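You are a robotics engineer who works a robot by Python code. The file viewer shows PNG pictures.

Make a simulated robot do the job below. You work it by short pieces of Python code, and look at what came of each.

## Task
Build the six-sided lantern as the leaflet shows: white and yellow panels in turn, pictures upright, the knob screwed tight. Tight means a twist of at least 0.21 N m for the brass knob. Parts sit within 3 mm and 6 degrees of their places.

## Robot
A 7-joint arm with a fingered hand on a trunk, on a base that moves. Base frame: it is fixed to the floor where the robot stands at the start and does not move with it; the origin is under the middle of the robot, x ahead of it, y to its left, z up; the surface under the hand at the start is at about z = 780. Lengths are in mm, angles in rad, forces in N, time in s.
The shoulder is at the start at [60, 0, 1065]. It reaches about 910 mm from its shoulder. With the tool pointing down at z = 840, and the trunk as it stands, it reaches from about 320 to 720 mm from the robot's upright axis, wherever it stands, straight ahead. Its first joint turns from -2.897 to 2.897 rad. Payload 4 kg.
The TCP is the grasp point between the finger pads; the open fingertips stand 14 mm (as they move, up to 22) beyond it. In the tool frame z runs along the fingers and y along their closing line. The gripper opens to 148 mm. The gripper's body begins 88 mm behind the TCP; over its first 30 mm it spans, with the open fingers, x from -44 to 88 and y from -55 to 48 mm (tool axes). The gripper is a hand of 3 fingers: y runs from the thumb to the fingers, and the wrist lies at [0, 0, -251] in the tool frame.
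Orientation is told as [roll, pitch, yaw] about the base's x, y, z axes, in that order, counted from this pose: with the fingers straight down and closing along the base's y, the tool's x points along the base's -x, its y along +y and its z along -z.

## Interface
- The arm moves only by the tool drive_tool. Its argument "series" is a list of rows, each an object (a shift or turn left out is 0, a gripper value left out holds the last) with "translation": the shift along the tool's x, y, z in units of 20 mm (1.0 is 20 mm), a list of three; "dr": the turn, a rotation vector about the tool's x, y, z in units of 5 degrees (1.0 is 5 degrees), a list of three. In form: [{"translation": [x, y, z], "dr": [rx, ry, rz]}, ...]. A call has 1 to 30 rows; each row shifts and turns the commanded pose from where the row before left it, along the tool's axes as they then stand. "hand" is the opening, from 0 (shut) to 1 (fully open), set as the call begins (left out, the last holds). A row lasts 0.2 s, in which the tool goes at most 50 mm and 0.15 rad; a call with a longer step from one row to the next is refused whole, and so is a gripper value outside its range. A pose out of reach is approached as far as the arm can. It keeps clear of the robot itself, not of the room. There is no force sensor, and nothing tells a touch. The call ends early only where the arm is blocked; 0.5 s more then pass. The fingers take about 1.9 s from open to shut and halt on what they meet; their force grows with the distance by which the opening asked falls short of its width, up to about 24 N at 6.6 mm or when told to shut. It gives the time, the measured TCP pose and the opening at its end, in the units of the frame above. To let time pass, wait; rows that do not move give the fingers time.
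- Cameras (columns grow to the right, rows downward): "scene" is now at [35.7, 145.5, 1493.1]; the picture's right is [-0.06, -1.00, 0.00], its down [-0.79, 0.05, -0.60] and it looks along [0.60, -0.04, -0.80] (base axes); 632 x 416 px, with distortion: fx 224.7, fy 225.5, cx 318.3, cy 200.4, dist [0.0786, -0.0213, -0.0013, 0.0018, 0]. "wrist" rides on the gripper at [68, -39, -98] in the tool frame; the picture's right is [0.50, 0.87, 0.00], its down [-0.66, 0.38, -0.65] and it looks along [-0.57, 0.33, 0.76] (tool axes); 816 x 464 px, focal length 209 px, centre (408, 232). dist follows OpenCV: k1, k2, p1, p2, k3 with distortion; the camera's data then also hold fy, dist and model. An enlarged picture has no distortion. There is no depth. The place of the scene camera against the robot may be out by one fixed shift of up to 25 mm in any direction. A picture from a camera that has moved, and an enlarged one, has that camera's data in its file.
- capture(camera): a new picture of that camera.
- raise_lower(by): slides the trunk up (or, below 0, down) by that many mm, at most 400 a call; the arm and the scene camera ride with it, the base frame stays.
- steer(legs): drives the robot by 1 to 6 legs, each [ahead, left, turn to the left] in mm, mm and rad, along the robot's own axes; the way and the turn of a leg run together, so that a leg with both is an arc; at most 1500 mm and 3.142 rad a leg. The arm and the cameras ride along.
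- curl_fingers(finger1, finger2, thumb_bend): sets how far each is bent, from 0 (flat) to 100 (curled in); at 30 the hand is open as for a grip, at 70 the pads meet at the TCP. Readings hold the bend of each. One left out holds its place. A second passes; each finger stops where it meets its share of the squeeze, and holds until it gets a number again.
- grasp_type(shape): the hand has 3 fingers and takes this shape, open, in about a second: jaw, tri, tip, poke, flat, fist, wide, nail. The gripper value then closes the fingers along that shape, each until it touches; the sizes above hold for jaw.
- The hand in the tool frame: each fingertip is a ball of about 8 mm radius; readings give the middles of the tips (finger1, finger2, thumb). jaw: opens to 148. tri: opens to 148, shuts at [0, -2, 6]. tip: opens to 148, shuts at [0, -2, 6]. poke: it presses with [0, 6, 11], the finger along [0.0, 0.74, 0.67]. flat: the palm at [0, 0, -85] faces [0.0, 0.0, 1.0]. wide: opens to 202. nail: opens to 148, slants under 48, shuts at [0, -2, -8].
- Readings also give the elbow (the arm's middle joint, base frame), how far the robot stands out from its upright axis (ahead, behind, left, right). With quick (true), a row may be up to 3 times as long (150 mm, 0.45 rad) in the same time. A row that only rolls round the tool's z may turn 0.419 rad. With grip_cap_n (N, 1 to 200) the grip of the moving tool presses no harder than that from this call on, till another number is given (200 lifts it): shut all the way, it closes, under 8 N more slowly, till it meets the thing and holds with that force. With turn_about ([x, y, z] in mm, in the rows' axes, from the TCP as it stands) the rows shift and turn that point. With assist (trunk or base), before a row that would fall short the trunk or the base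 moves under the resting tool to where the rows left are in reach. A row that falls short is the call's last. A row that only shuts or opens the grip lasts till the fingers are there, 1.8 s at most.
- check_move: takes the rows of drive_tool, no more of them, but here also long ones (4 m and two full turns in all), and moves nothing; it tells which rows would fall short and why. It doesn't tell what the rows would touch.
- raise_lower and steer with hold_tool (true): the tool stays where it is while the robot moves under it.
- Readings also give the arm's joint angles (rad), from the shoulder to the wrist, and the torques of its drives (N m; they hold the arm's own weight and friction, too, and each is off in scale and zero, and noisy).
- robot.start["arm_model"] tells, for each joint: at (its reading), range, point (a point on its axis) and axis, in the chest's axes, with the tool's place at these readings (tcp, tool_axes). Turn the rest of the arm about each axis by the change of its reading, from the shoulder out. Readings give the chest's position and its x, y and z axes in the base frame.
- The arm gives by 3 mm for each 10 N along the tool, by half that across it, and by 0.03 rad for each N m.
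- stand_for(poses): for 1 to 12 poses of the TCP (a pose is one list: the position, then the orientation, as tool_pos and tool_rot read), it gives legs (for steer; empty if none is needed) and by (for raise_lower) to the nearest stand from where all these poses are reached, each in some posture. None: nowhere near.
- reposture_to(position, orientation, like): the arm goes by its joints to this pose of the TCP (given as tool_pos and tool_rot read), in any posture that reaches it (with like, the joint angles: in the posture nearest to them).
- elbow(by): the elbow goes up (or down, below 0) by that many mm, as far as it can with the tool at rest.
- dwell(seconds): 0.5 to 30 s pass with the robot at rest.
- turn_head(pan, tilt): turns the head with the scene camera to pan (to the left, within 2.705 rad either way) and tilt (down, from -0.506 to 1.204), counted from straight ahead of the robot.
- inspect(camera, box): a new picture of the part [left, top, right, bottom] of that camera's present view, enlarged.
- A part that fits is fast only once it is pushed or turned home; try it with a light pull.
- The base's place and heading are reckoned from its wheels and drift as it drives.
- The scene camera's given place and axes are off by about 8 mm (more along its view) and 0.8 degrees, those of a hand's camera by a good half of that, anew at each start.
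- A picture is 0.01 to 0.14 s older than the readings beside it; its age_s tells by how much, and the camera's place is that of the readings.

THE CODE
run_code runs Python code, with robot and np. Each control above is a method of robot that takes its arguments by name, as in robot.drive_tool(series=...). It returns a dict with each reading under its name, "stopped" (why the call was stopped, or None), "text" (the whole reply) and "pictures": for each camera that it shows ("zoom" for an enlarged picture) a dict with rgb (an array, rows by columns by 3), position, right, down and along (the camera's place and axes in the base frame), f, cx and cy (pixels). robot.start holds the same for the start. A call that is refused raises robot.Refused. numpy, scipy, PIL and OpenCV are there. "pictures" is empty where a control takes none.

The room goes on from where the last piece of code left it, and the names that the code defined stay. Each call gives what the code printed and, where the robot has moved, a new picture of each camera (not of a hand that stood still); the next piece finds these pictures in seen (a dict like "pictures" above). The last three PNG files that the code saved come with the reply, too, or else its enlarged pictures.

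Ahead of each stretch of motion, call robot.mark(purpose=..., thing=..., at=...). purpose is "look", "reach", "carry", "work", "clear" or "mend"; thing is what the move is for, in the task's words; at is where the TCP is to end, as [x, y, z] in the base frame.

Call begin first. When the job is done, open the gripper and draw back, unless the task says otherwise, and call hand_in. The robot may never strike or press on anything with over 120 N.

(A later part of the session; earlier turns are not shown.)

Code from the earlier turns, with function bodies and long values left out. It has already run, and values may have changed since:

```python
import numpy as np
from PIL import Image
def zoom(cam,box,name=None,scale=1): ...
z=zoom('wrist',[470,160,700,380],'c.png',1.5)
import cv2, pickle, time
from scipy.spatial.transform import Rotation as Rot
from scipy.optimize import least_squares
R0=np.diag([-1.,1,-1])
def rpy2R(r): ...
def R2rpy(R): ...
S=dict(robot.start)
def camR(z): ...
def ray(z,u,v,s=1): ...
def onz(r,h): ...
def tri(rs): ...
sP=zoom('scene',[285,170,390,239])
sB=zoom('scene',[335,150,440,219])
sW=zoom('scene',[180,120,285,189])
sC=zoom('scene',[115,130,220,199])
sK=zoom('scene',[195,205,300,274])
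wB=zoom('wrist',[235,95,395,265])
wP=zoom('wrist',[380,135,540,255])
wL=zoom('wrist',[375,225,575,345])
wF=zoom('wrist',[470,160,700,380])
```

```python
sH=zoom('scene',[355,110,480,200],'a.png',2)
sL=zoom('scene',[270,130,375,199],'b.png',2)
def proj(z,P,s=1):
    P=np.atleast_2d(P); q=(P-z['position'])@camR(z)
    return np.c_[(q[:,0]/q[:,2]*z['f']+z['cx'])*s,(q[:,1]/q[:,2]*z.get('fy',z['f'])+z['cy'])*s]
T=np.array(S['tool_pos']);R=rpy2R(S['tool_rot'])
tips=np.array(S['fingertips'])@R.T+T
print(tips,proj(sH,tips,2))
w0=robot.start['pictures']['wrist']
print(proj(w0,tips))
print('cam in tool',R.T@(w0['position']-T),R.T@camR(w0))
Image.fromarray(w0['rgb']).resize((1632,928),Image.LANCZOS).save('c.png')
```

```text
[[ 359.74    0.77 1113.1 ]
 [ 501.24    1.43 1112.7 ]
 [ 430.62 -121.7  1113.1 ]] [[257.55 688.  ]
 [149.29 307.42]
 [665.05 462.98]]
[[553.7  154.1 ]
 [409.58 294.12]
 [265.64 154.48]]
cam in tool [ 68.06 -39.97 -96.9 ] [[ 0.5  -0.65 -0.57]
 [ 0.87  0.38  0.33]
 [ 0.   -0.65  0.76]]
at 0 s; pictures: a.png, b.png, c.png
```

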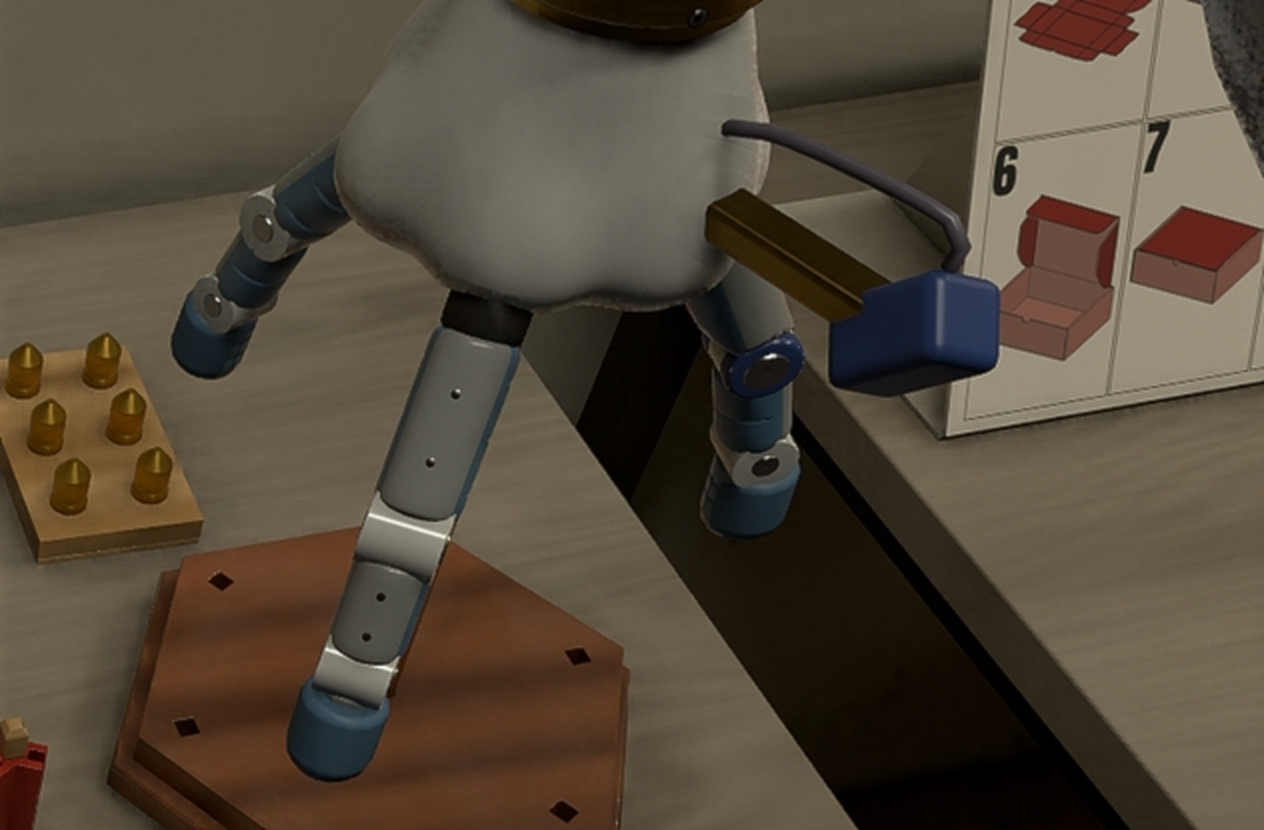

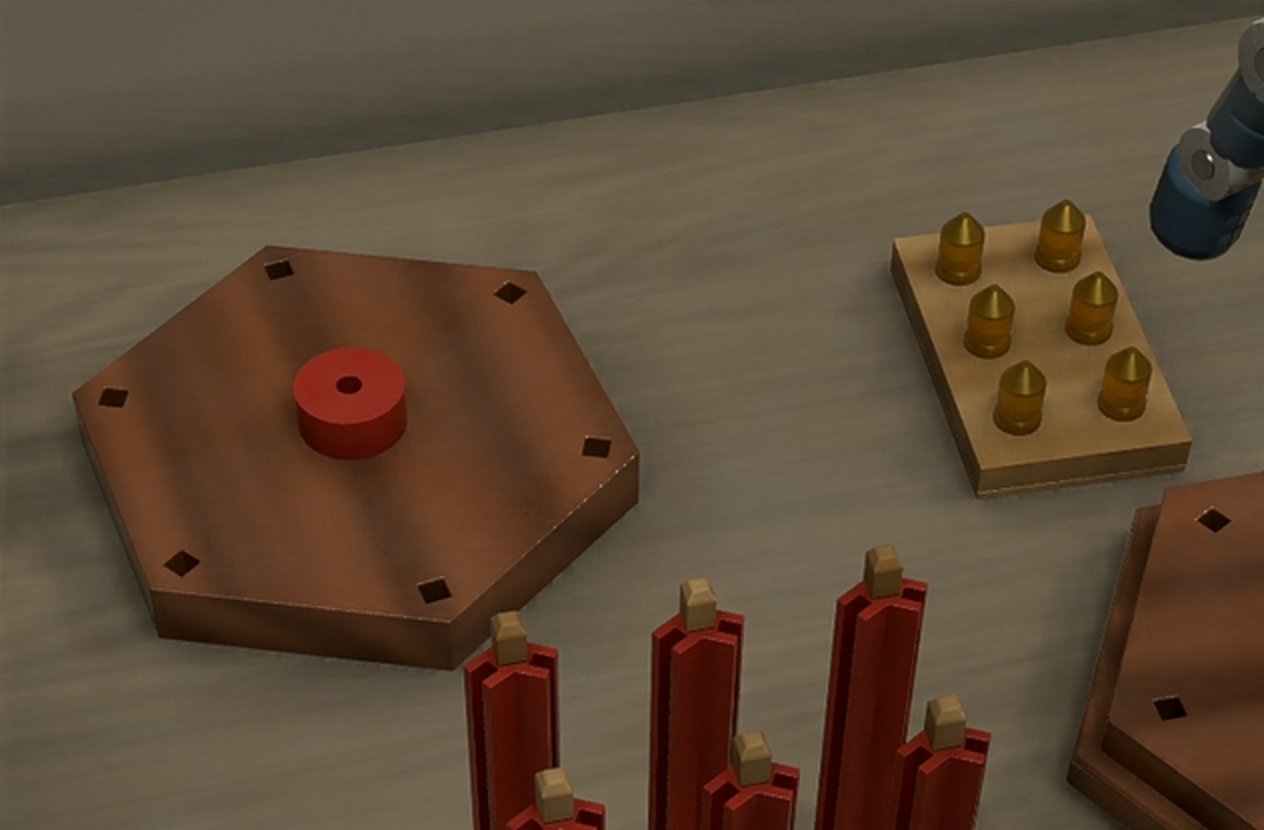

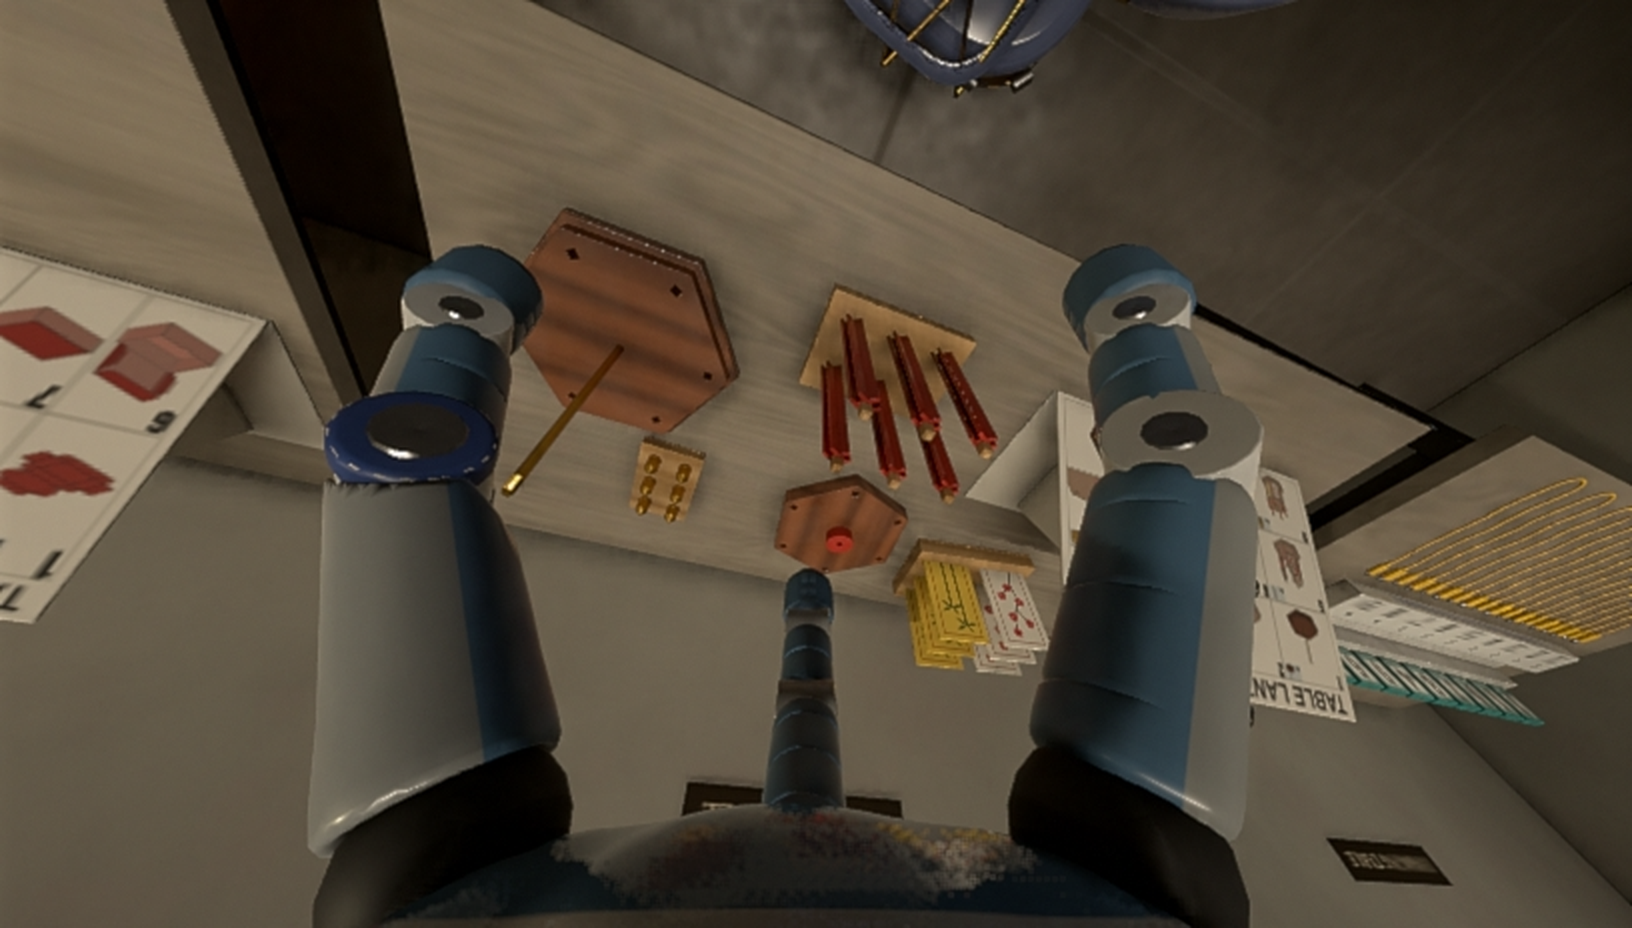

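```python
sZ=zoom('scene',[85,145,285,275])
s0=robot.start['pictures']['scene']
OBS=[]  # (view, name, u, v, scale)
def ob(z,s,**kw):
    for n,(u,v) in kw.items(): OBS.append((z,n,u,v,s))
for z in (sP,sB,sW,sC,sK,sH,sL,sZ): z['cam']='scene'
for z in (wB,wP,wL,wF): z['cam']='wrist'
# base holes k=0.. counter-clockwise, 0 is the far-left one
ob(sB,2,bh0=(443,280),bh1=(399,468),bh2=(622,628),bh3=(887,578),bh4=(905,377),bc1=(335,484),bc2=(617,683),bc3=(943,619),bc4=(963,368),bc0=(395,250),bb1=(297,542),bb2=(593,762),bb3=(950,688))
ob(wB,1.5,bh3=(494,131),bh2=(706,206),bh1=(771,381),bh0=(665,470),bc3=(470,74),bc2=(738,177),bb3=(480,35),bb2=(763,141),rodtop=(360,620))
ob(sL,2,lh0=(278,269),lh1=(114,397),lh2=(181,563),lh3=(433,589),lh4=(596,446),lh5=(510,292),lboss=(349,385),lb3=(455,669),lb2=(160,637),lb4=(638,502),lc0=(267,246),lc1=(73,396),lc2=(154,589),lc3=(452,621),lc4=(639,453),lc5=(536,271))
ob(wL,1.5,lh3=(337,127),lh2=(460,211),lh1=(405,315),lh0=(251,345),lh5=(128,278),lh4=(159,166),lboss=(291,273),lb3=(342,68),lb2=(484,168),lb4=(136,116),lc3=(346,104),lc2=(490,203),lc1=(424,327),lc5=(103,283))
ob(sL,2,f0=(1024,361),f1=(1132,347),f2=(994,284),f3=(1098,271),f4=(965,212),f5=(1066,200))
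ob(wB,1.5,f0=(718,600),f1=(651,581),f2=(706,641),f3=(643,624),f4=(693,681),f5=(633,665))
for i,(a,b) in enumerate([((768,228),(452,424)),((574,263),(636,481)),((374,299),(805,534)),((704,76),(371,578)),((518,108),(537,624)),((329,142),(692,668))]):
    ob(sP,2,**{f'p{i}':a}); ob(wP,1.5,**{f'p{i}':b})
ob(sP,2,h0=(829,633),h1=(311,739)); ob(wP,1.5,h0=(368,55),h1=(774,213))
for n,(a,b) in zip(['y0r','y0l','y1r','y1l','y2r','y2l','w0r','w1r','w1l','w2r','w2l'],[((919,290),(581,547)),((679,344),(727,563)),((894,213),(547,586)),((660,265),(686,601)),((871,141),(516,622)),((642,190),(651,635)),((604,363),(768,570)),((587,283),(723,608)),((341,337),(862,620)),((571,207),(689,641)),((331,258),(820,653))]):
    ob(sW,2,**{n:a}); ob(wL,1.5,**{n:b})
ob(sZ,1,leafTL=(32,96),leafBR=(582,292)); ob(wF,1.5,leafTL=(905,635),leafBR=(432,112))
ob(sH,2,tip1=(337,742),tip2=(209,345),tip3=(745,503))
def hexp(cx,cy,yaw,r,k,z): a=yaw+k*np.pi/3; return np.array([cx+r*np.cos(a),cy+r*np.sin(a),z])
P0=dict(bx=610,by=-160,byaw=0.7,bz=810,rh=85,rc=100,rb=110,tz=780,lx=750,ly=150,lyaw=0.3,lz=805,rl=98,lbz=825,rodz=1000,pz=965,panz=935,fz=820)
free=sorted({o[1] for o in OBS if o[1][0] in 'pfhyw' or o[1].startswith('leaf')})
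init={n:tri([ray(o[0],o[2],o[3],o[4]) for o in OBS if o[1]==n])[0] for n in free}
keys=list(P0)
def unpack(x):
    p=dict(zip(keys,x[:len(keys)])); c=x[len(keys):len(keys)+12]; pts=dict(zip(free,x[len(keys)+12:].reshape(-1,3)))
    for k in range(6):
        pts[f'bh{k}']=hexp(p['bx'],p['by'],p['byaw'],p['rh'],k,p['bz']);pts[f'bc{k}']=hexp(p['bx'],p['by'],p['byaw'],p['rc'],k,p['bz']);pts[f'bb{k}']=hexp(p['bx'],p['by'],p['byaw'],p['rb'],k,p['tz'])
        pts[f'lh{k}']=hexp(p['lx'],p['ly'],p['lyaw'],p['rh'],k,p['lz']);pts[f'lc{k}']=hexp(p['lx'],p['ly'],p['lyaw'],p['rl'],k,p['lz']);pts[f'lb{k}']=hexp(p['lx'],p['ly'],p['lyaw'],p['rl'],k,p['tz'])
    pts['lboss']=np.array([p['lx'],p['ly'],p['lbz']]);pts['rodtop']=np.array([p['bx'],p['by'],p['rodz']])
    for i in range(3): pts[f'tip{i+1}']=tips[i]
    return p,c,pts
def corr(z,c):
    Rc=camR(z); q=dict(z); q['position']=z['position']+Rc@c[:3]; Rn=Rc@Rot.from_rotvec(c[3:]).as_matrix()
    q['right'],q['down'],q['along']=Rn.T; return q
def res(x):
    p,c,pts=unpack(x); r=[]; cache={}
    for z,n,u,v,s in OBS:
        if id(z) not in cache: cache[id(z)]=corr(z,c[:6] if z['cam']=='scene' else c[6:])
        e=proj(cache[id(z)],pts[n],s)[0]-[u,v]
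        r+=list(e/(8 if n.startswith('tip') else 1.5))
    r+=list(c[:3]/15)+list(c[3:6]/0.012)+list(c[6:9]/3)+list(c[9:]/0.006)+[(p['tz']-780)/4]
    for n in free:
        if n[0]=='p': r.append((pts[n][2]-p['pz'])/0.3)
        if n[0] in 'yw': r.append((pts[n][2]-p['panz'])/0.5)
        if n[0]=='f': r.append((pts[n][2]-p['fz'])/0.3)
    return np.array(r)
x0=np.r_[[P0[k] for k in keys],np.zeros(12),np.concatenate([init[n] for n in free])]
sol=least_squares(res,x0,x_scale='jac',loss='soft_l1')
p,c,pts=unpack(sol.x); print({k:round(v,3) for k,v in p.items()}); print(c[:3],c[3:6]*57.3,c[6:9],c[9:]*57.3); print(np.sqrt(np.mean(sol.fun**2)))
for n in free: print(n,pts[n])
print([(OBS[i//2][1],round(sol.fun[i],1)) for i in range(2*len(OBS)) if abs(sol.fun[i])>2])
CS=c[:6].copy();CW=c[6:].copy();PT0=pts;PP0=p
print('candle',[onz(ray(corr(sC,CS),585,406,2),h) for h in (830,850,870)])
print('knob',onz(ray(corr(sK,CS),495,590,2),802))
```

```text
{'bx': np.float64(633.82), 'by': np.float64(-153.643), 'byaw': np.float64(0.687), 'bz': np.float64(808.239), 'rh': np.float64(90.194), 'rc': np.float64(112.035), 'rb': np.float64(122.644), 'tz': np.float64(780.496), 'lx': np.float64(778.599), 'ly': np.float64(204.283), 'lyaw': np.float64(0.311), 'lz': np.float64(805.276), 'rl': np.float64(105.376), 'lbz': np.float64(823.334), 'rodz': np.float64(1019.271), 'pz': np.float64(961.057), 'panz': np.float64(934.818), 'fz': np.float64(825.489)}
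[-14.22  -8.96   5.45] [ 0.49 -0.3   0.5 ] [1.71 1.52 5.08] [-0.28  0.2   0.03]
0.6676894267335636
f0 [771.45 -38.48 825.48]
f1 [776.12 -78.67 825.47]
f2 [812.93 -33.89 825.5 ]
f3 [817.45 -73.46 825.49]
f4 [854.7  -29.33 825.5 ]
f5 [858.93 -68.68 825.49]
h0 [475.58  10.78 795.83]
h1 [448.81 168.03 797.13]
leafBR [448.06 303.11 780.96]
leafTL [ 522.63  737.56 1045.59]
p0 [497.54  42.11 960.95]
p1 [488.54  93.45 961.11]
p2 [479.89 144.97 961.12]
p3 [551.76  51.78 961.04]
p4 [543.25 102.85 961.05]
p5 [534.62 153.89 961.07]
w0r [739.77 451.77 934.7 ]
w1l [757.24 537.25 934.94]
w1r [780.73 464.19 934.64]
w2l [797.41 549.7  935.01]
w2r [819.82 476.37 934.84]
y0l [746.24 429.51 934.82]
y0r [768.3  356.52 934.68]
y1l [786.68 441.88 934.77]
y1r [808.56 368.88 934.77]
y2l [826.35 454.22 934.92]
y2r [848.37 380.99 934.9 ]
[('bc3', np.float64(2.5)), ('bb3', np.float64(2.0)), ('lc2', np.float64(-2.1)), ('w1r', np.float64(2.2))]
candle [array([797.36, 763.3 , 830.  ]), array([774.76, 745.11, 850.  ]), array([752.16, 726.91, 870.  ])]
knob [378.33 413.08 802.  ]
at 0 s; pictures: 026_zoom.png
```

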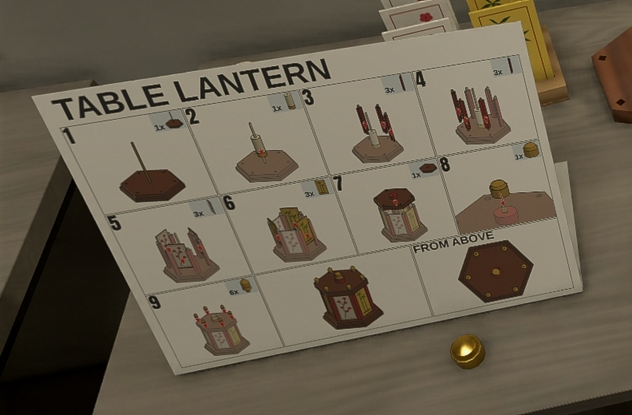

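```python
def rawray(z,u,v,s=1):
    if 'dist' in z:
        K=np.array([[z['f'],0,z['cx']],[0,z['fy'],z['cy']],[0,0,1]])
        q=cv2.undistortPoints(np.array([[[u/s,v/s]]],float),K,np.array(z['dist']))[0,0]
        d=camR(z)@np.r_[q,1]; return np.array(z['position'],float),d/np.linalg.norm(d)
    return ray(z,u,v,s)
sc=corr(s0,CS)
for n,uv,h in [('FL',(207,622),780),('FR',(922,459),780),('back',(640,277),780),('backL',(298,323),780),('leafBL',(280,527),780),('leafTR',(507,305),1045),('legFL',(435,657),0),('legFR',(783,568),0),('leg2',(348,697),0),('base front',(720,574),250),('other table corner',(100,680),780)]:
    print(n,onz(rawray(sc,*uv,2),h))
def pose(p,yaw): return list(map(float,p))+[0,0,float(yaw)]
print(robot.stand_for(poses=[pose([745,715,865],0.5),pose([745,715,1150],0.5)]))
print(robot.stand_for(poses=[pose([634,-154,1110],0),pose([704,-96,940],0),pose([718,-186,940],0),pose([650,-243,940],0),pose([480,145,935],0),pose([480,145,1150],0)]))
print(robot.stand_for(poses=[pose([808,513,1100],0),pose([808,513,925],0),pose([718,-186,1120],0),pose([650,-243,1120],0)]))
```

```text
FL [246.69 762.32 780.  ]
FR [ 434.08 -362.5   780.  ]
back [991.32  99.17 780.  ]
backL [869.99 879.08 780.  ]
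leafBL [381.64 721.86 780.  ]
leafTR [ 587.9  325.1 1045. ]
legFL [315.71 737.3    0.  ]
legFR [ 492.72 -324.86    0.  ]
leg2 [240.64 949.51   0.  ]
base front [411.48 -74.07 250.  ]
other table corner [185.14 864.2  780.  ]
{'stopped': None, 'text': 'legs: None\nby: None', 'legs': None, 'by': None, 'pictures': {}}
{'stopped': None, 'text': 'legs: [[150.0, -75.0, 0.0]]\nby: 0.0', 'legs': [[150.0, -75.0, 0.0]], 'by': 0.0, 'pictures': {}}
{'stopped': None, 'text': 'legs: None\nby: None', 'legs': None, 'by': None, 'pictures': {}}
at 0 s; pictures: scene, wrist
```

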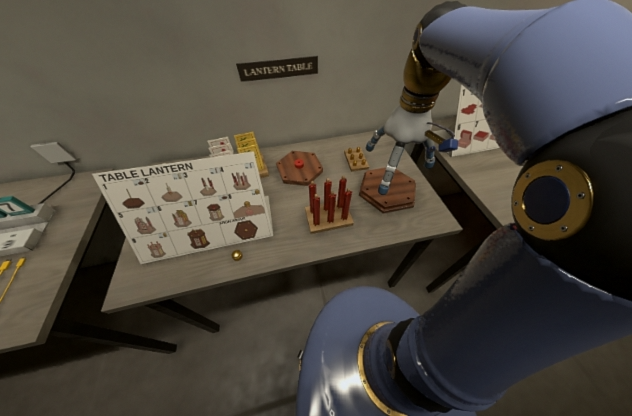

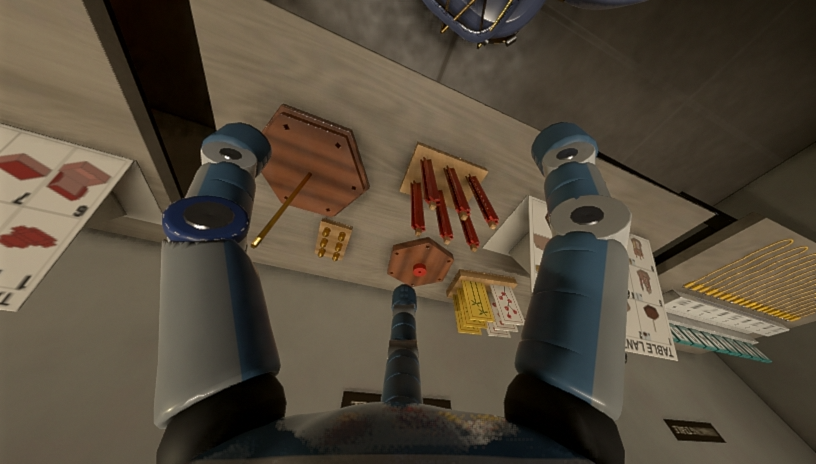

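```python
AM=robot.start['arm_model']
q0=np.array(AM['at']);QR=np.array(AM['range']);AP=np.array(AM['point']);AA=np.array(AM['axis']);AA/=np.linalg.norm(AA,axis=1)[:,None]
def fk(q,full=False):
    R=np.eye(3);t=np.zeros(3);ps=[];ax=[]
    for i in range(7):
        ps.append(R@AP[i]+t);ax.append(R@AA[i])
        Ri=Rot.from_rotvec(AA[i]*(q[i]-q0[i])).as_matrix()
        t=R@(AP[i]-Ri@AP[i])+t;R=R@Ri
    P=R@np.array(AM['tcp'])+t;RR=R@np.array(AM['tool_axes']).T
    return (P,RR,np.array(ps),np.array(ax)) if full else (P,RR)
def ik(P,R,qi,chest,head=0,w=0.5):
    Rz=Rot.from_euler('z',head).as_matrix(); Pc=Rz.T@(np.array(P)-chest);Rc=Rz.T@R
    def f(q):
        p,r=fk(q); return np.r_[p-Pc,300*Rot.from_matrix(r@Rc.T).as_rotvec(),w*(q-qi)]
    s=least_squares(f,np.clip(qi,QR[:,0]+1e-3,QR[:,1]-1e-3),bounds=(QR[:,0],QR[:,1]))
    return s.x,np.linalg.norm(s.fun[:6])
for cz in (1064,1154):
  for z in (865,930,1000,1100,1150):
    ok=[r for r in range(200,800,10) if ik([r,0,z],R0,q0,np.array([0,0,cz]),w=0.05)[1]<0.5]
    print(cz,z,ok[0],ok[-1])
zb=zoom('wrist',[390,0,680,90],'a.png',1.5)
zb2=zoom('scene',[270,270,480,416],'b.png',1.5)
wc=corr(w0,CW)
for h in (200,400,600,800,850,900): print(h,onz(ray(wc,955,88,2),h),onz(rawray(sc,720,574,2),h))
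```

```text
1064 865 320 720
1064 930 290 710
1064 1000 240 690
1064 1100 200 650
1064 1150 200 630
1154 865 320 720
1154 930 320 720
1154 1000 300 710
1154 1100 230 690
1154 1150 200 670
200 [226.22 135.03 200.  ] [426.13 -83.44 200.  ]
400 [253.69  93.27 400.  ] [367.53 -45.96 400.  ]
600 [281.15  51.5  600.  ] [308.93  -8.48 600.  ]
800 [308.61   9.74 800.  ] [250.33  29.   800.  ]
850 [315.48  -0.7  850.  ] [235.68  38.37 850.  ]
900 [322.35 -11.14 900.  ] [221.03  47.74 900.  ]
at 0 s; pictures: a.png, b.png
```

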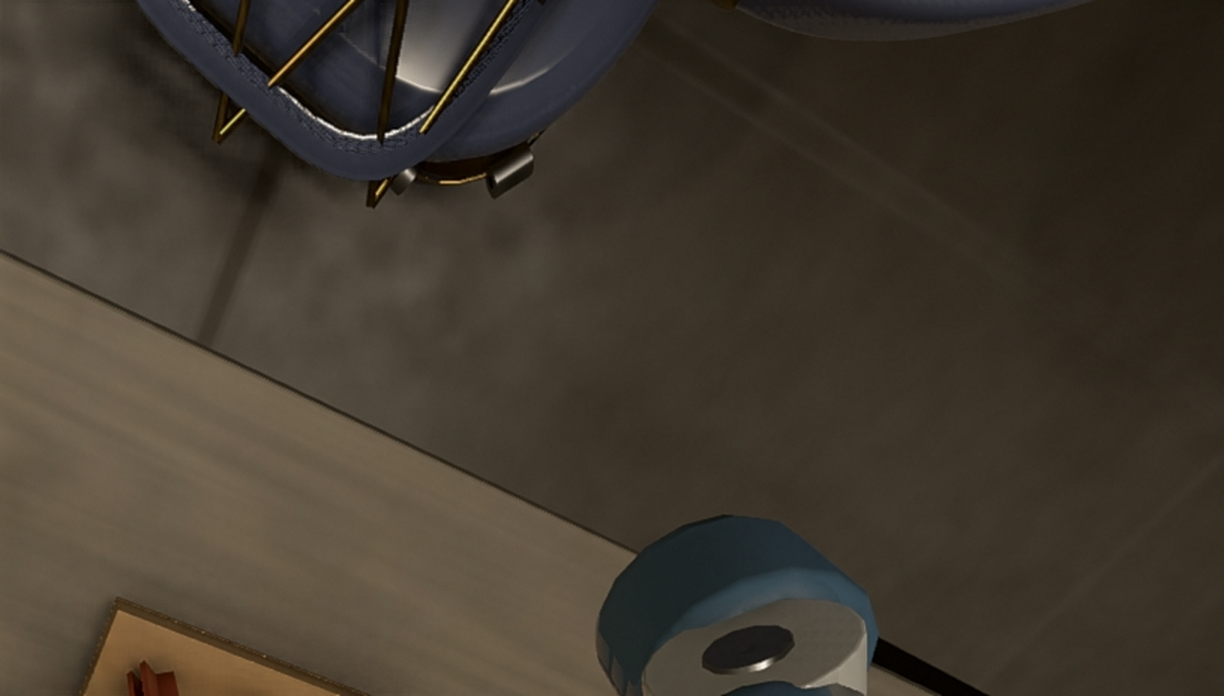

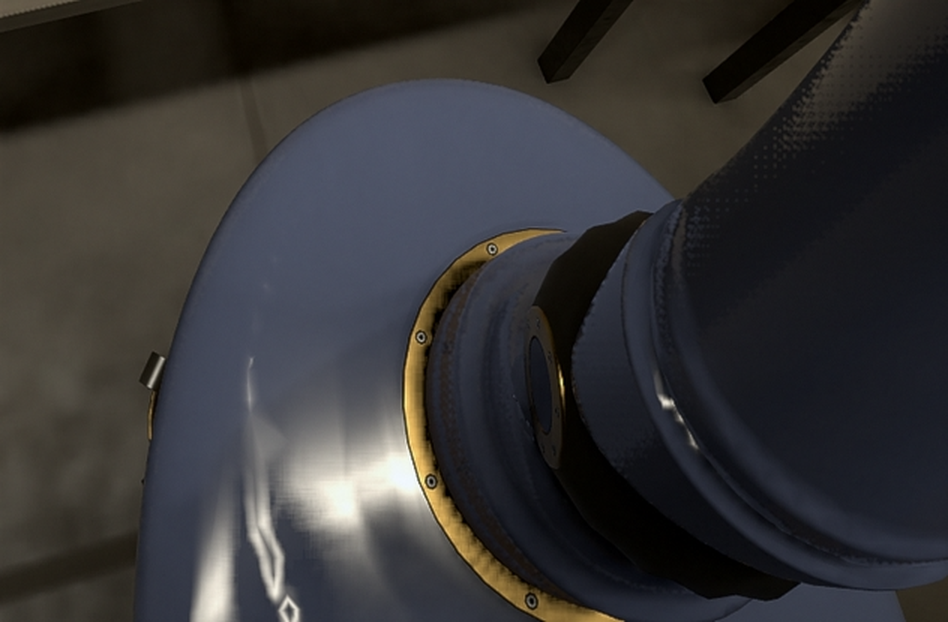

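```python
from scipy.spatial.transform import Slerp
from scipy.interpolate import PchipInterpolator
LOG=[]
class St: pass
C=St(); C.p=np.array(S['tool_pos'],float); C.R=rpy2R([0,0,0]); C.yaw=0.0
def Ry(yawdeg,tilt=(0,0)):
    return Rot.from_rotvec([np.radians(tilt[0]),np.radians(tilt[1]),0]).as_matrix()@rpy2R([0,0,np.radians(yawdeg)])
def upd(r,show=True):
    global S
    S={**S,**{k:v for k,v in r.items() if k!='pictures'}}
    LOG.append(dict(cp=C.p.copy(),cR=C.R.copy(),S=dict(S)))
    if show:
        e=np.array(S['tool_pos'])-C.p; er=np.degrees(Rot.from_matrix(rpy2R(S['tool_rot'])@C.R.T).as_rotvec())
        print('t',S['time_s'],'stop',r['stopped'],'pos',S['tool_pos'],'err',e,'rerr',er,'w',S['gripper_width'],'q',S['joint angles'],'chest',S['chest position'])
    return r
def rows_from(Ps,Rs):
    p,R=C.p.copy(),C.R.copy(); rows=[]
    for P,Rn in zip(Ps,Rs):
        rows.append({'translation':[float(x) for x in R.T@(P-p)/20],'dr':[float(x) for x in np.degrees(Rot.from_matrix(R.T@Rn).as_rotvec())/5]})
        p,R=P,Rn
    return rows
def plan(wps,v=40,w=7.5,ease=True,nmin=1):
    """wps: list of (pos, yawdeg[, tilt]); smooth path through them, v mm/row, w deg/row at most"""
    tl0=getattr(C,'tilt',np.zeros(2))
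    X=[np.r_[C.p,C.yaw,tl0]]
    for a in wps: X.append(np.r_[a[0],a[1],a[2] if len(a)>2 else X[-1][4:]])
    X=np.array(X,float); d=np.diff(X,axis=0)
    L=np.maximum(np.maximum(np.linalg.norm(d[:,:3],axis=1)/v,np.linalg.norm(d[:,3:],axis=1)/w),1e-3)
    t=np.r_[0,np.cumsum(L)]
    f=PchipInterpolator(t,X,axis=0); tt=np.linspace(0,t[-1],600); Y=f(tt); dY=np.diff(Y,axis=0)
    s=np.r_[0,np.cumsum(np.maximum(np.maximum(np.linalg.norm(dY[:,:3],axis=1)/v,np.linalg.norm(dY[:,3:],axis=1)/w),1e-9))]
    n=max(nmin,1)
    while True:
        wt=np.ones(n)
        if ease and n>=4: wt[0]=0.5;wt[-1]=0.35;wt[-2]=0.7
        if wt.sum()>=s[-1]-1e-6: break
        n+=1
    ss=np.cumsum(wt)/wt.sum()*s[-1]
    Z=f(np.interp(ss,s,tt)); Z[-1]=X[-1]
    return Z
def go(wps,hand=None,v=40,w=7.5,cap=None,nmin=1,extra=0,check=False,ease=True,show=True):
    Z=plan(wps,v,w,ease,nmin)
    if extra: Z=np.vstack([Z]+[Z[-1:]]*extra)
    if check:
        idx=np.unique(np.linspace(0,len(Z)-1,min(30,len(Z))).round().astype(int))
        r=robot.check_move(series=rows_from(Z[idx,:3],[Ry(z[3],z[4:]) for z in Z[idx]])); print(len(Z),'rows:',r['text']); return r
    for i in range(0,len(Z),30):
        Zi=Z[i:i+30]; Rs=[Ry(z[3],z[4:]) for z in Zi]
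        kw={}
        if hand is not None and i==0: kw['hand']=float(hand)
        if cap is not None and i==0: kw['grip_cap_n']=float(cap)
        r=robot.drive_tool(series=rows_from(Zi[:,:3],Rs),**kw)
        C.p,C.R,C.yaw,C.tilt=Zi[-1,:3].copy(),Rs[-1],Zi[-1,3],Zi[-1,4:].copy()
        upd(r,show)
        if r['stopped']: print('STOPPED',r['text']); break
    return r
robot.mark(purpose='reach',thing='candle',at=[745,715,1150])
r=robot.raise_lower(by=90); C.p=C.p+[0,0,90]; upd(r); print(r['text'])
go([([590,20,1185],-140)],check=True)
```

```text
t 1.7 stop None pos [430.1, -41.3, 1209.4] err [-0.3 -1.   0.5] rerr [ 0.    0.   -0.06] w 147.8 q [0.084, 0.035, -0.024, 1.742, 0.0, 1.367, -1.679] chest [-0.6, -0.6, 1154.3]
time_s: 1.7
tool_pos: [430.1, -41.3, 1209.4]
tool_rot: [0.0, 0.0, -0.001]
gripper_width: 147.8
shape: jaw
bend: [30.0, 30.0, 30.0]
fingertips: [[70.7, 41.0, 5.8], [-70.8, 41.8, 6.2], [-0.3, -81.4, 5.8]]
joint angles: [0.084, 0.035, -0.024, 1.742, 0.0, 1.367, -1.679]
joint torques: [-0.57, -9.29, 0.14, -7.33, 0.03, 0.14, 0.01]
elbow: [106.8, -3.9, 1489.0]
trunk travel left (down, up): [-590.0, 0.0]
robot x, y, heading: [-1.1, -1.7, 0.004]
stands out: [513.0, 285.0, 328.0, 261.0]
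chest position: [-0.6, -0.6, 1154.3]
chest axes: [[1.0, 0.0, 0.0], [0.0, 1.0, -0.0001], [0.0, 0.0001, 1.0]]
head pan, tilt: [-0.058, 0.922]
21 rows: every row is in reach
fingertips at the last pose, as now bent (base frame): [[670.0, 34.0, 1180.0], [561.0, -57.0, 1180.0], [537.0, 83.0, 1180.0]]
at 2 s; pictures: scene, wrist
```

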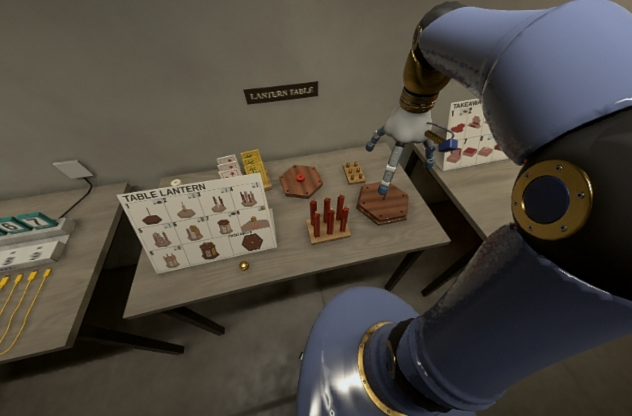

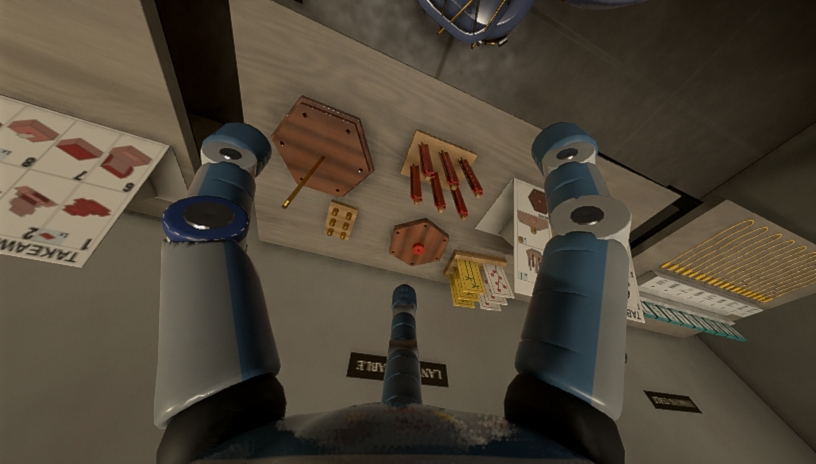

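```python
VIEWS=[]
def zoom(cam,box,name=None,scale=1):
    r=robot.inspect(camera=cam,box=[int(round(b)) for b in box])
    z=dict(r['pictures']['zoom']); z['cam']=cam; z['S']=dict(S); z['cp']=C.p.copy(); z['cR']=C.R.copy(); z['stand']=STAND; z['id']=len(VIEWS); VIEWS.append(z)
    if name: save(z['rgb'],name,scale)
    return z
def save(a,name,scale=1):
    im=Image.fromarray(np.ascontiguousarray(a))
    if scale!=1: im=im.resize((int(im.width*scale),int(im.height*scale)),Image.LANCZOS)
    im.save(name)
STAND=0
s1C=zoom('scene',[125,150,230,219],'a.png',2)
w1B=zoom('wrist',[235,90,435,215]); w1L=zoom('wrist',[320,185,520,315])
s1B=zoom('scene',[330,165,435,234]); s1L=zoom('scene',[270,145,375,214])
go([([590,20,1185],-140)],hand=0.45)
w2=robot.capture(camera='wrist')['pictures']['wrist']
save(w2['rgb'],'b.png',2)
print(S['fingertips'],S['stands out'])
```

```text
t 6.1 stop None pos [589.6, 20.3, 1187.4] err [-0.4  0.3  2.4] rerr [-0.1   0.21  0.14] w 66.0 q [-0.18, 0.552, -0.246, 1.101, 0.126, 1.508, 0.833] chest [-0.3, -0.5, 1154.3]
[[35.9, 19.8, 6.6], [-35.6, 19.3, 5.9], [-0.3, -42.1, 6.1]] [664.0, 285.0, 329.0, 261.0]
at 6 s; pictures: scene, wrist, a.png, b.png
```

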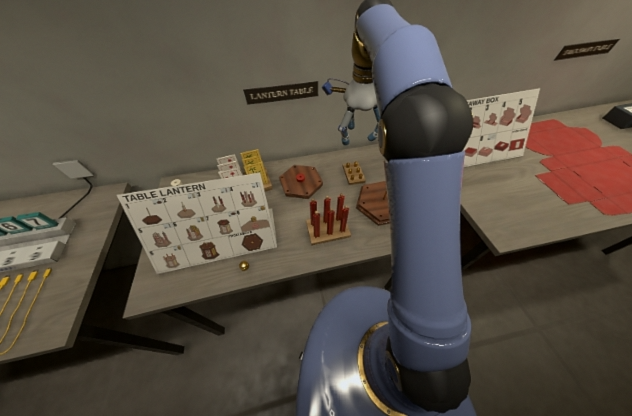

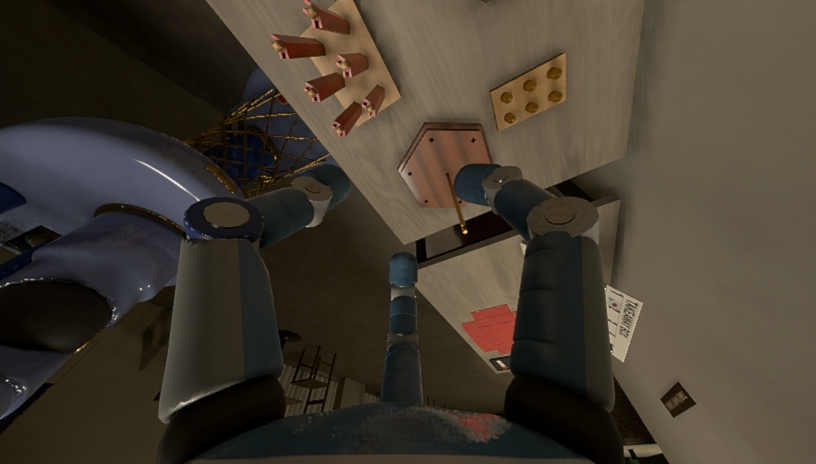

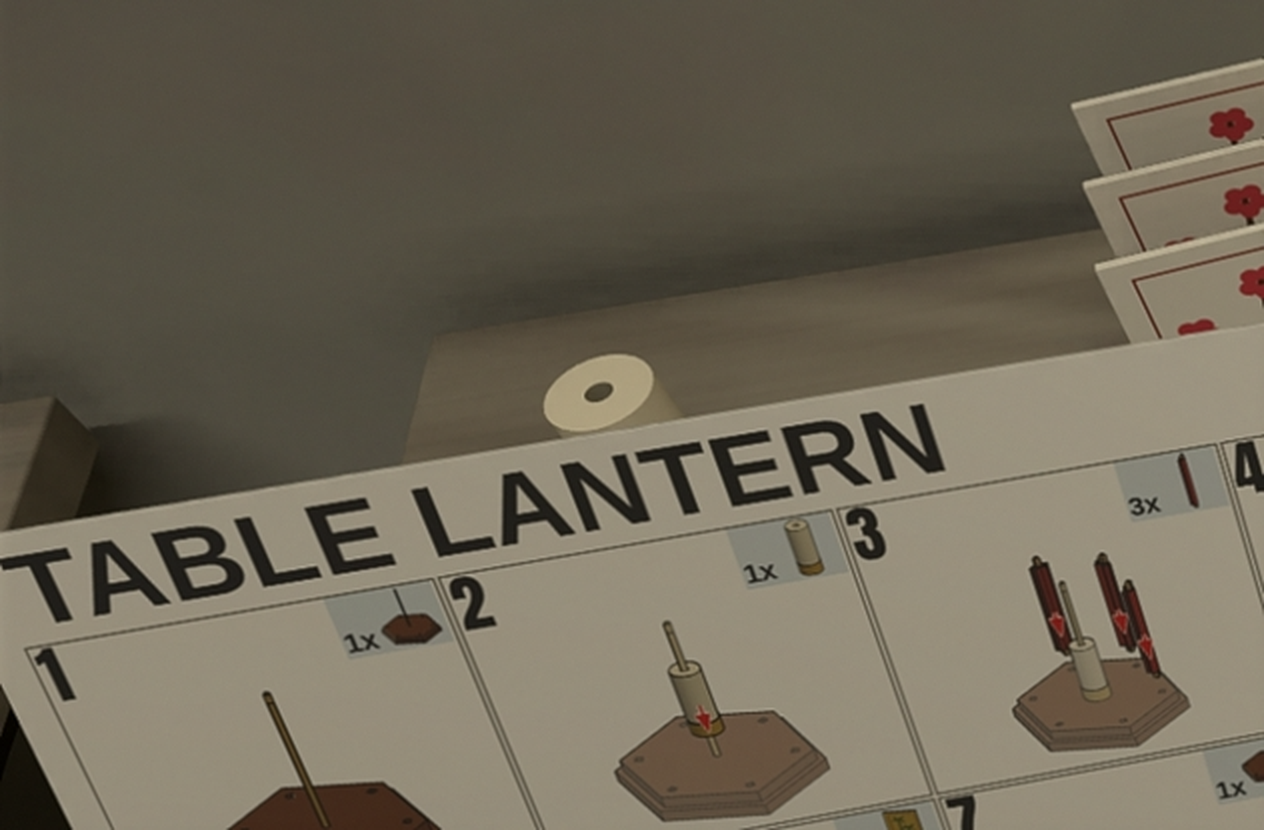

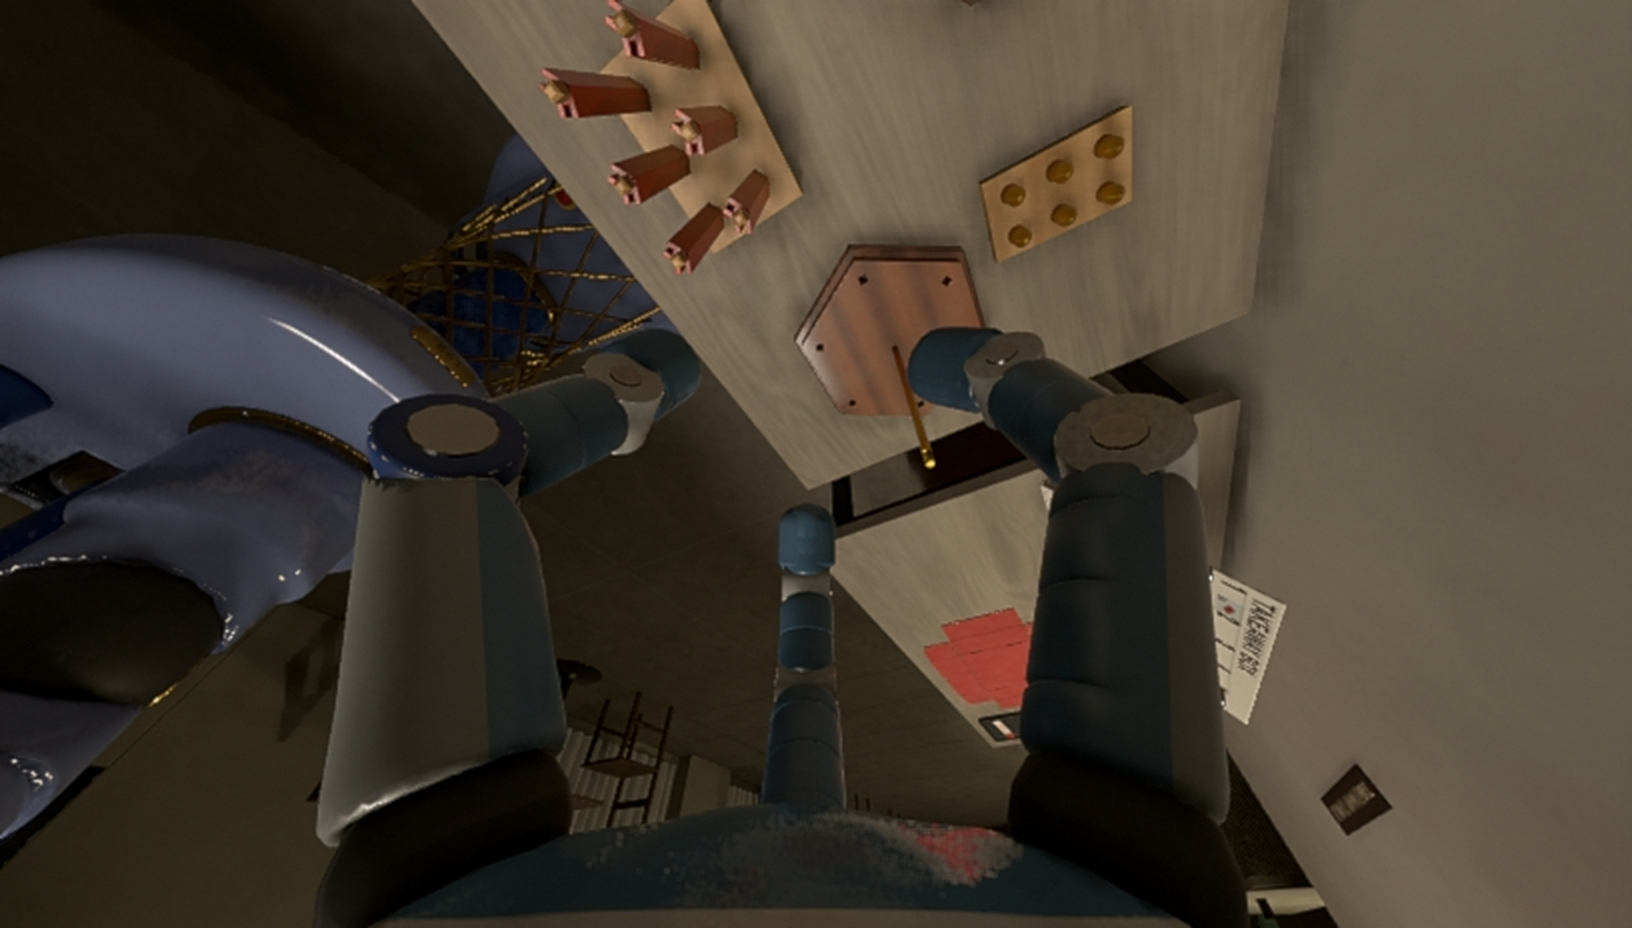

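```python
w2R=zoom('wrist',[0,40,400,330]); w2B=zoom('wrist',[380,40,600,245]); w2P=zoom('wrist',[250,0,420,145])
s2B=zoom('scene',[330,165,435,234]); s2H=zoom('scene',[305,75,410,150])
def virt(z,look,f,size=(1000,800),up=(0,0,1)):
    a=np.array(look,float)-z['position'];a/=np.linalg.norm(a); r=np.cross(a,up);r/=np.linalg.norm(r); d=np.cross(a,r)
    v=dict(position=z['position'],right=r,down=d,along=a,f=f,cx=size[0]/2,cy=size[1]/2)
    K=lambda z:np.array([[z['f'],0,z['cx']-.5],[0,z['f'],z['cy']-.5],[0,0,1]])
    H=K(v)@camR(v).T@camR(z)@np.linalg.inv(K(z))
    v['rgb']=cv2.warpPerspective(z['rgb'],H,size,flags=cv2.INTER_CUBIC); return v
vr=virt(corr(w2R,CW),[100,0,750],900)
im=np.clip((vr['rgb']/255.)**0.6*255,0,255).astype(np.uint8)
im2=im.copy()
for zz,rr,col in [(780,150,(255,0,0)),(780,200,(0,255,0)),(500,200,(0,255,255)),(300,250,(255,255,0))]:
    a=np.linspace(0,2*np.pi,100); q=proj(vr,np.c_[rr*np.cos(a),rr*np.sin(a),a*0+zz])
    cv2.polylines(im2,[q.astype(np.int32)],False,col,1,cv2.LINE_AA)
save(im2,'a.png'); save(w2B['rgb'],'b.png',1.5); save(w2P['rgb'],'c.png',1.5)
print(tri([ray(corr(s1C,CS),598,391,2),ray(corr(sC,CS),570,446,2)]),[onz(ray(corr(s1C,CS),598,391,2),h) for h in (860,880,900)])
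```

```text
(array([736.74, 727.39, 867.2 ]), [0.59, 0.59]) [array([744.06, 732.65, 860.  ]), array([724.8, 716.8, 880. ]), array([705.53, 700.96, 900.  ])]
at 6 s; pictures: a.png, b.png, c.png
```

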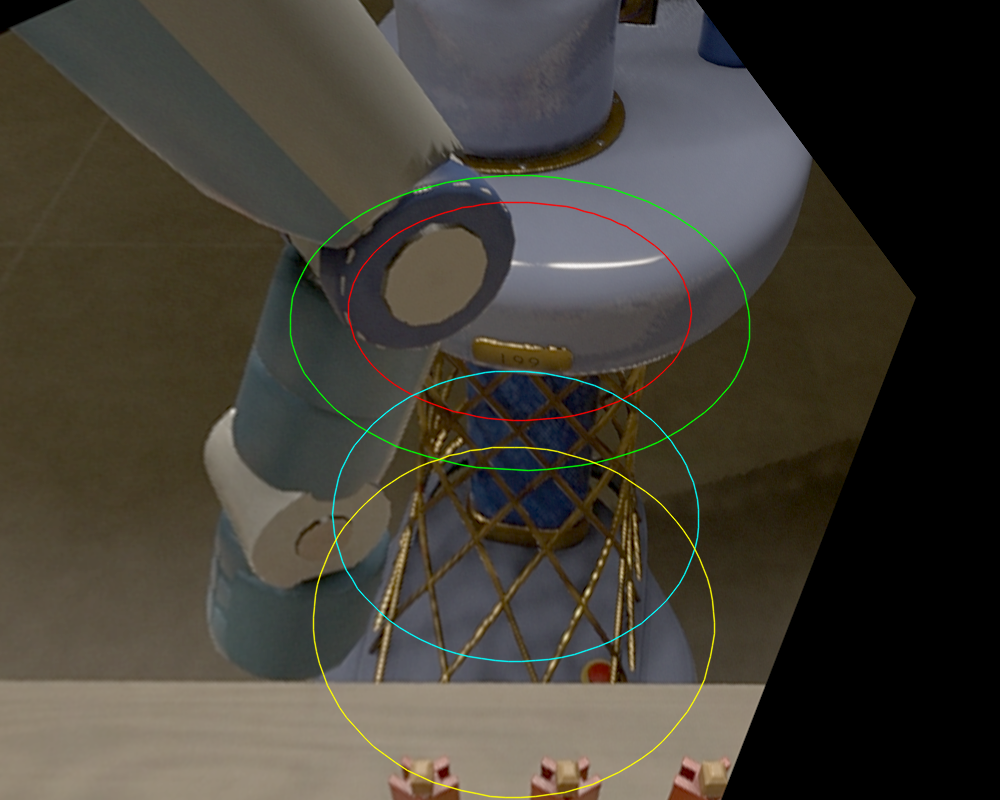

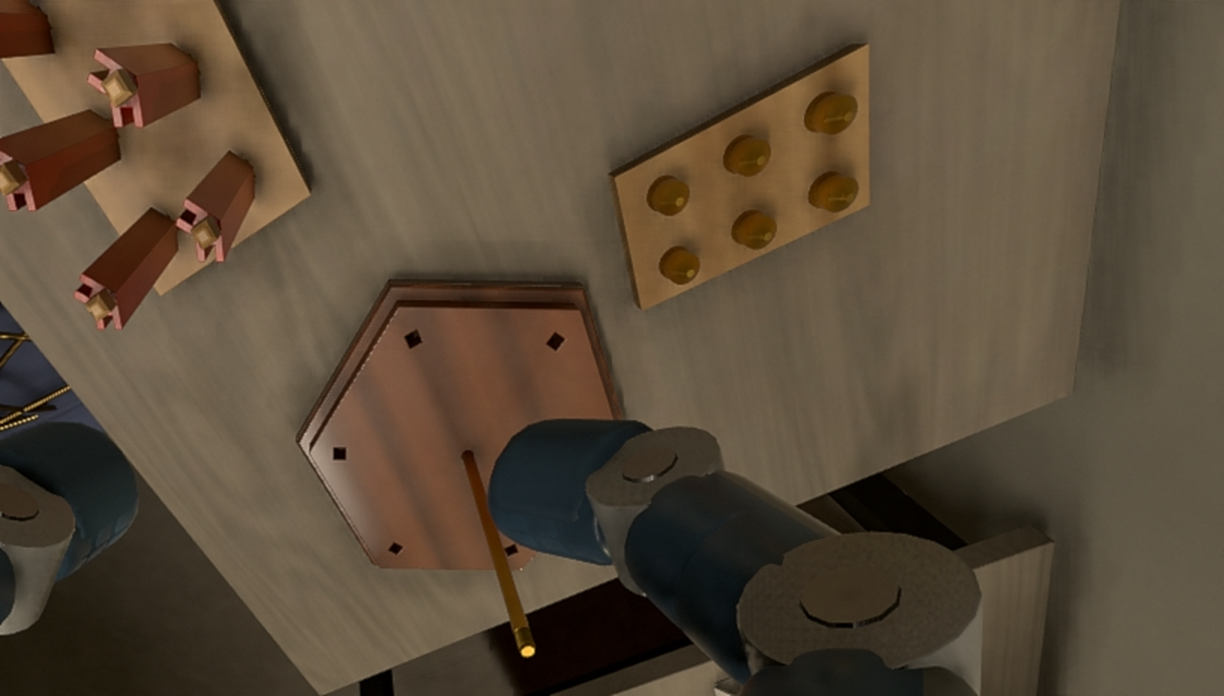

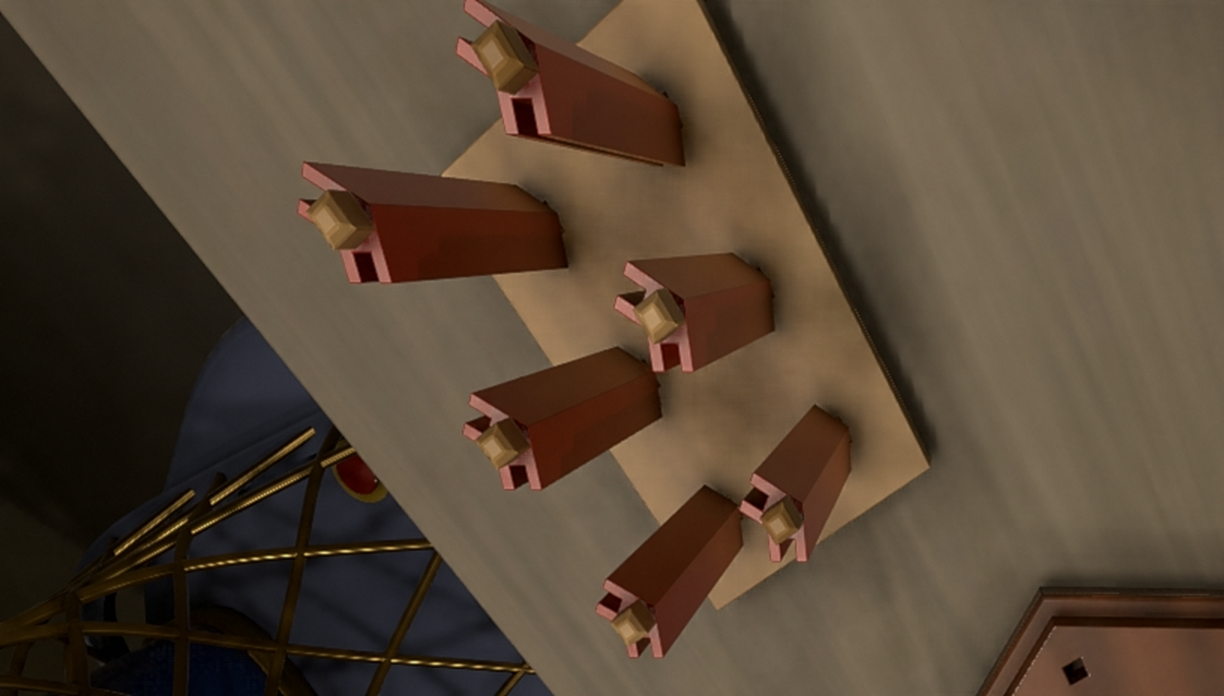

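```python
for z in (w1B,w2B):
    Rm=rpy2R(z['S']['tool_rot']);Tm=np.array(z['S']['tool_pos'])
    print(Rm.T@(z['position']-Tm), z['cR'].T@(z['position']-z['cp']), np.degrees(Rot.from_matrix(Rm.T@camR(z)).as_rotvec()), np.degrees(Rot.from_matrix(z['cR'].T@camR(z)).as_rotvec()))
    print('  fk',fk(np.array(z['S']['joint angles']))[0]+z['S']['chest position'],Tm)
print(np.degrees(Rot.from_matrix(R0.T@camR(w0)).as_rotvec()))
o,d=ray(vr,540,377); print('deck lower edge',o+d*(215-o[0])/d[0])
E0=np.array([374,0.]);NN=np.array([0.9864,0.1643]);TT=np.array([-0.1643,0.9864])
def sd2xy(s,d): return E0+d*NN+(s+61.4)*TT
def drive(xy,hdeg,**kw):
    global STAND
    x,y,h=S['robot x, y, heading']; th=np.radians(hdeg)-h
    Rh=np.array([[np.cos(h),-np.sin(h)],[np.sin(h),np.cos(h)]]); dl=Rh.T@(np.array(xy)-[x,y])
    V=np.eye(2) if abs(th)<1e-4 else np.array([[np.sin(th),-(1-np.cos(th))],[1-np.cos(th),np.sin(th)]])/th
    a,l=np.linalg.solve(V,dl)
    r=robot.steer(legs=[[float(a),float(l),float(th)]],**kw); STAND+=1
    x2,y2,h2=r['robot x, y, heading']
    if not kw.get('hold_tool'):
        Rz=Rot.from_euler('z',h2-h).as_matrix(); C.p=Rz@(C.p-[x,y,0])+[x2,y2,0]; C.yaw+=np.degrees(h2-h); C.R=Ry(C.yaw,C.tilt)
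    upd(r); print('robot',r['robot x, y, heading'],r['stopped']); return r
robot.mark(purpose='reach',thing='candle',at=[651,663,1185])
r=drive(sd2xy(450,-200),17)
```

```text
[ 66.76 -38.47 -96.  ] [ 67.1 -39.4 -96.5] [-36.95 -21.33  57.33] [-36.94 -21.35  57.38]
  fk [ 428.92  -40.72 1208.42] [ 430.1  -41.3 1209.4]
[ 68.98 -38.92 -96.74] [ 69.16 -39.48 -98.9 ] [-36.95 -21.5   57.35] [-37.03 -21.68  57.14]
  fk [ 588.33   19.   1185.97] [ 589.6   20.3 1187.4]
[-36.96 -21.4   57.36]
deck lower edge [215.    45.26 892.71]
t 9.2 stop None pos [661.4, 666.9, 1186.2] err [-7.43  0.28  1.2 ] rerr [-0.03  0.16  0.31] w 66.0 q [-0.18, 0.55, -0.244, 1.103, 0.126, 1.506, 0.831] chest [102.7, 484.3, 1154.2]
robot [106.2, 484.1, 0.281] None
at 9 s; pictures: scene, wrist
```

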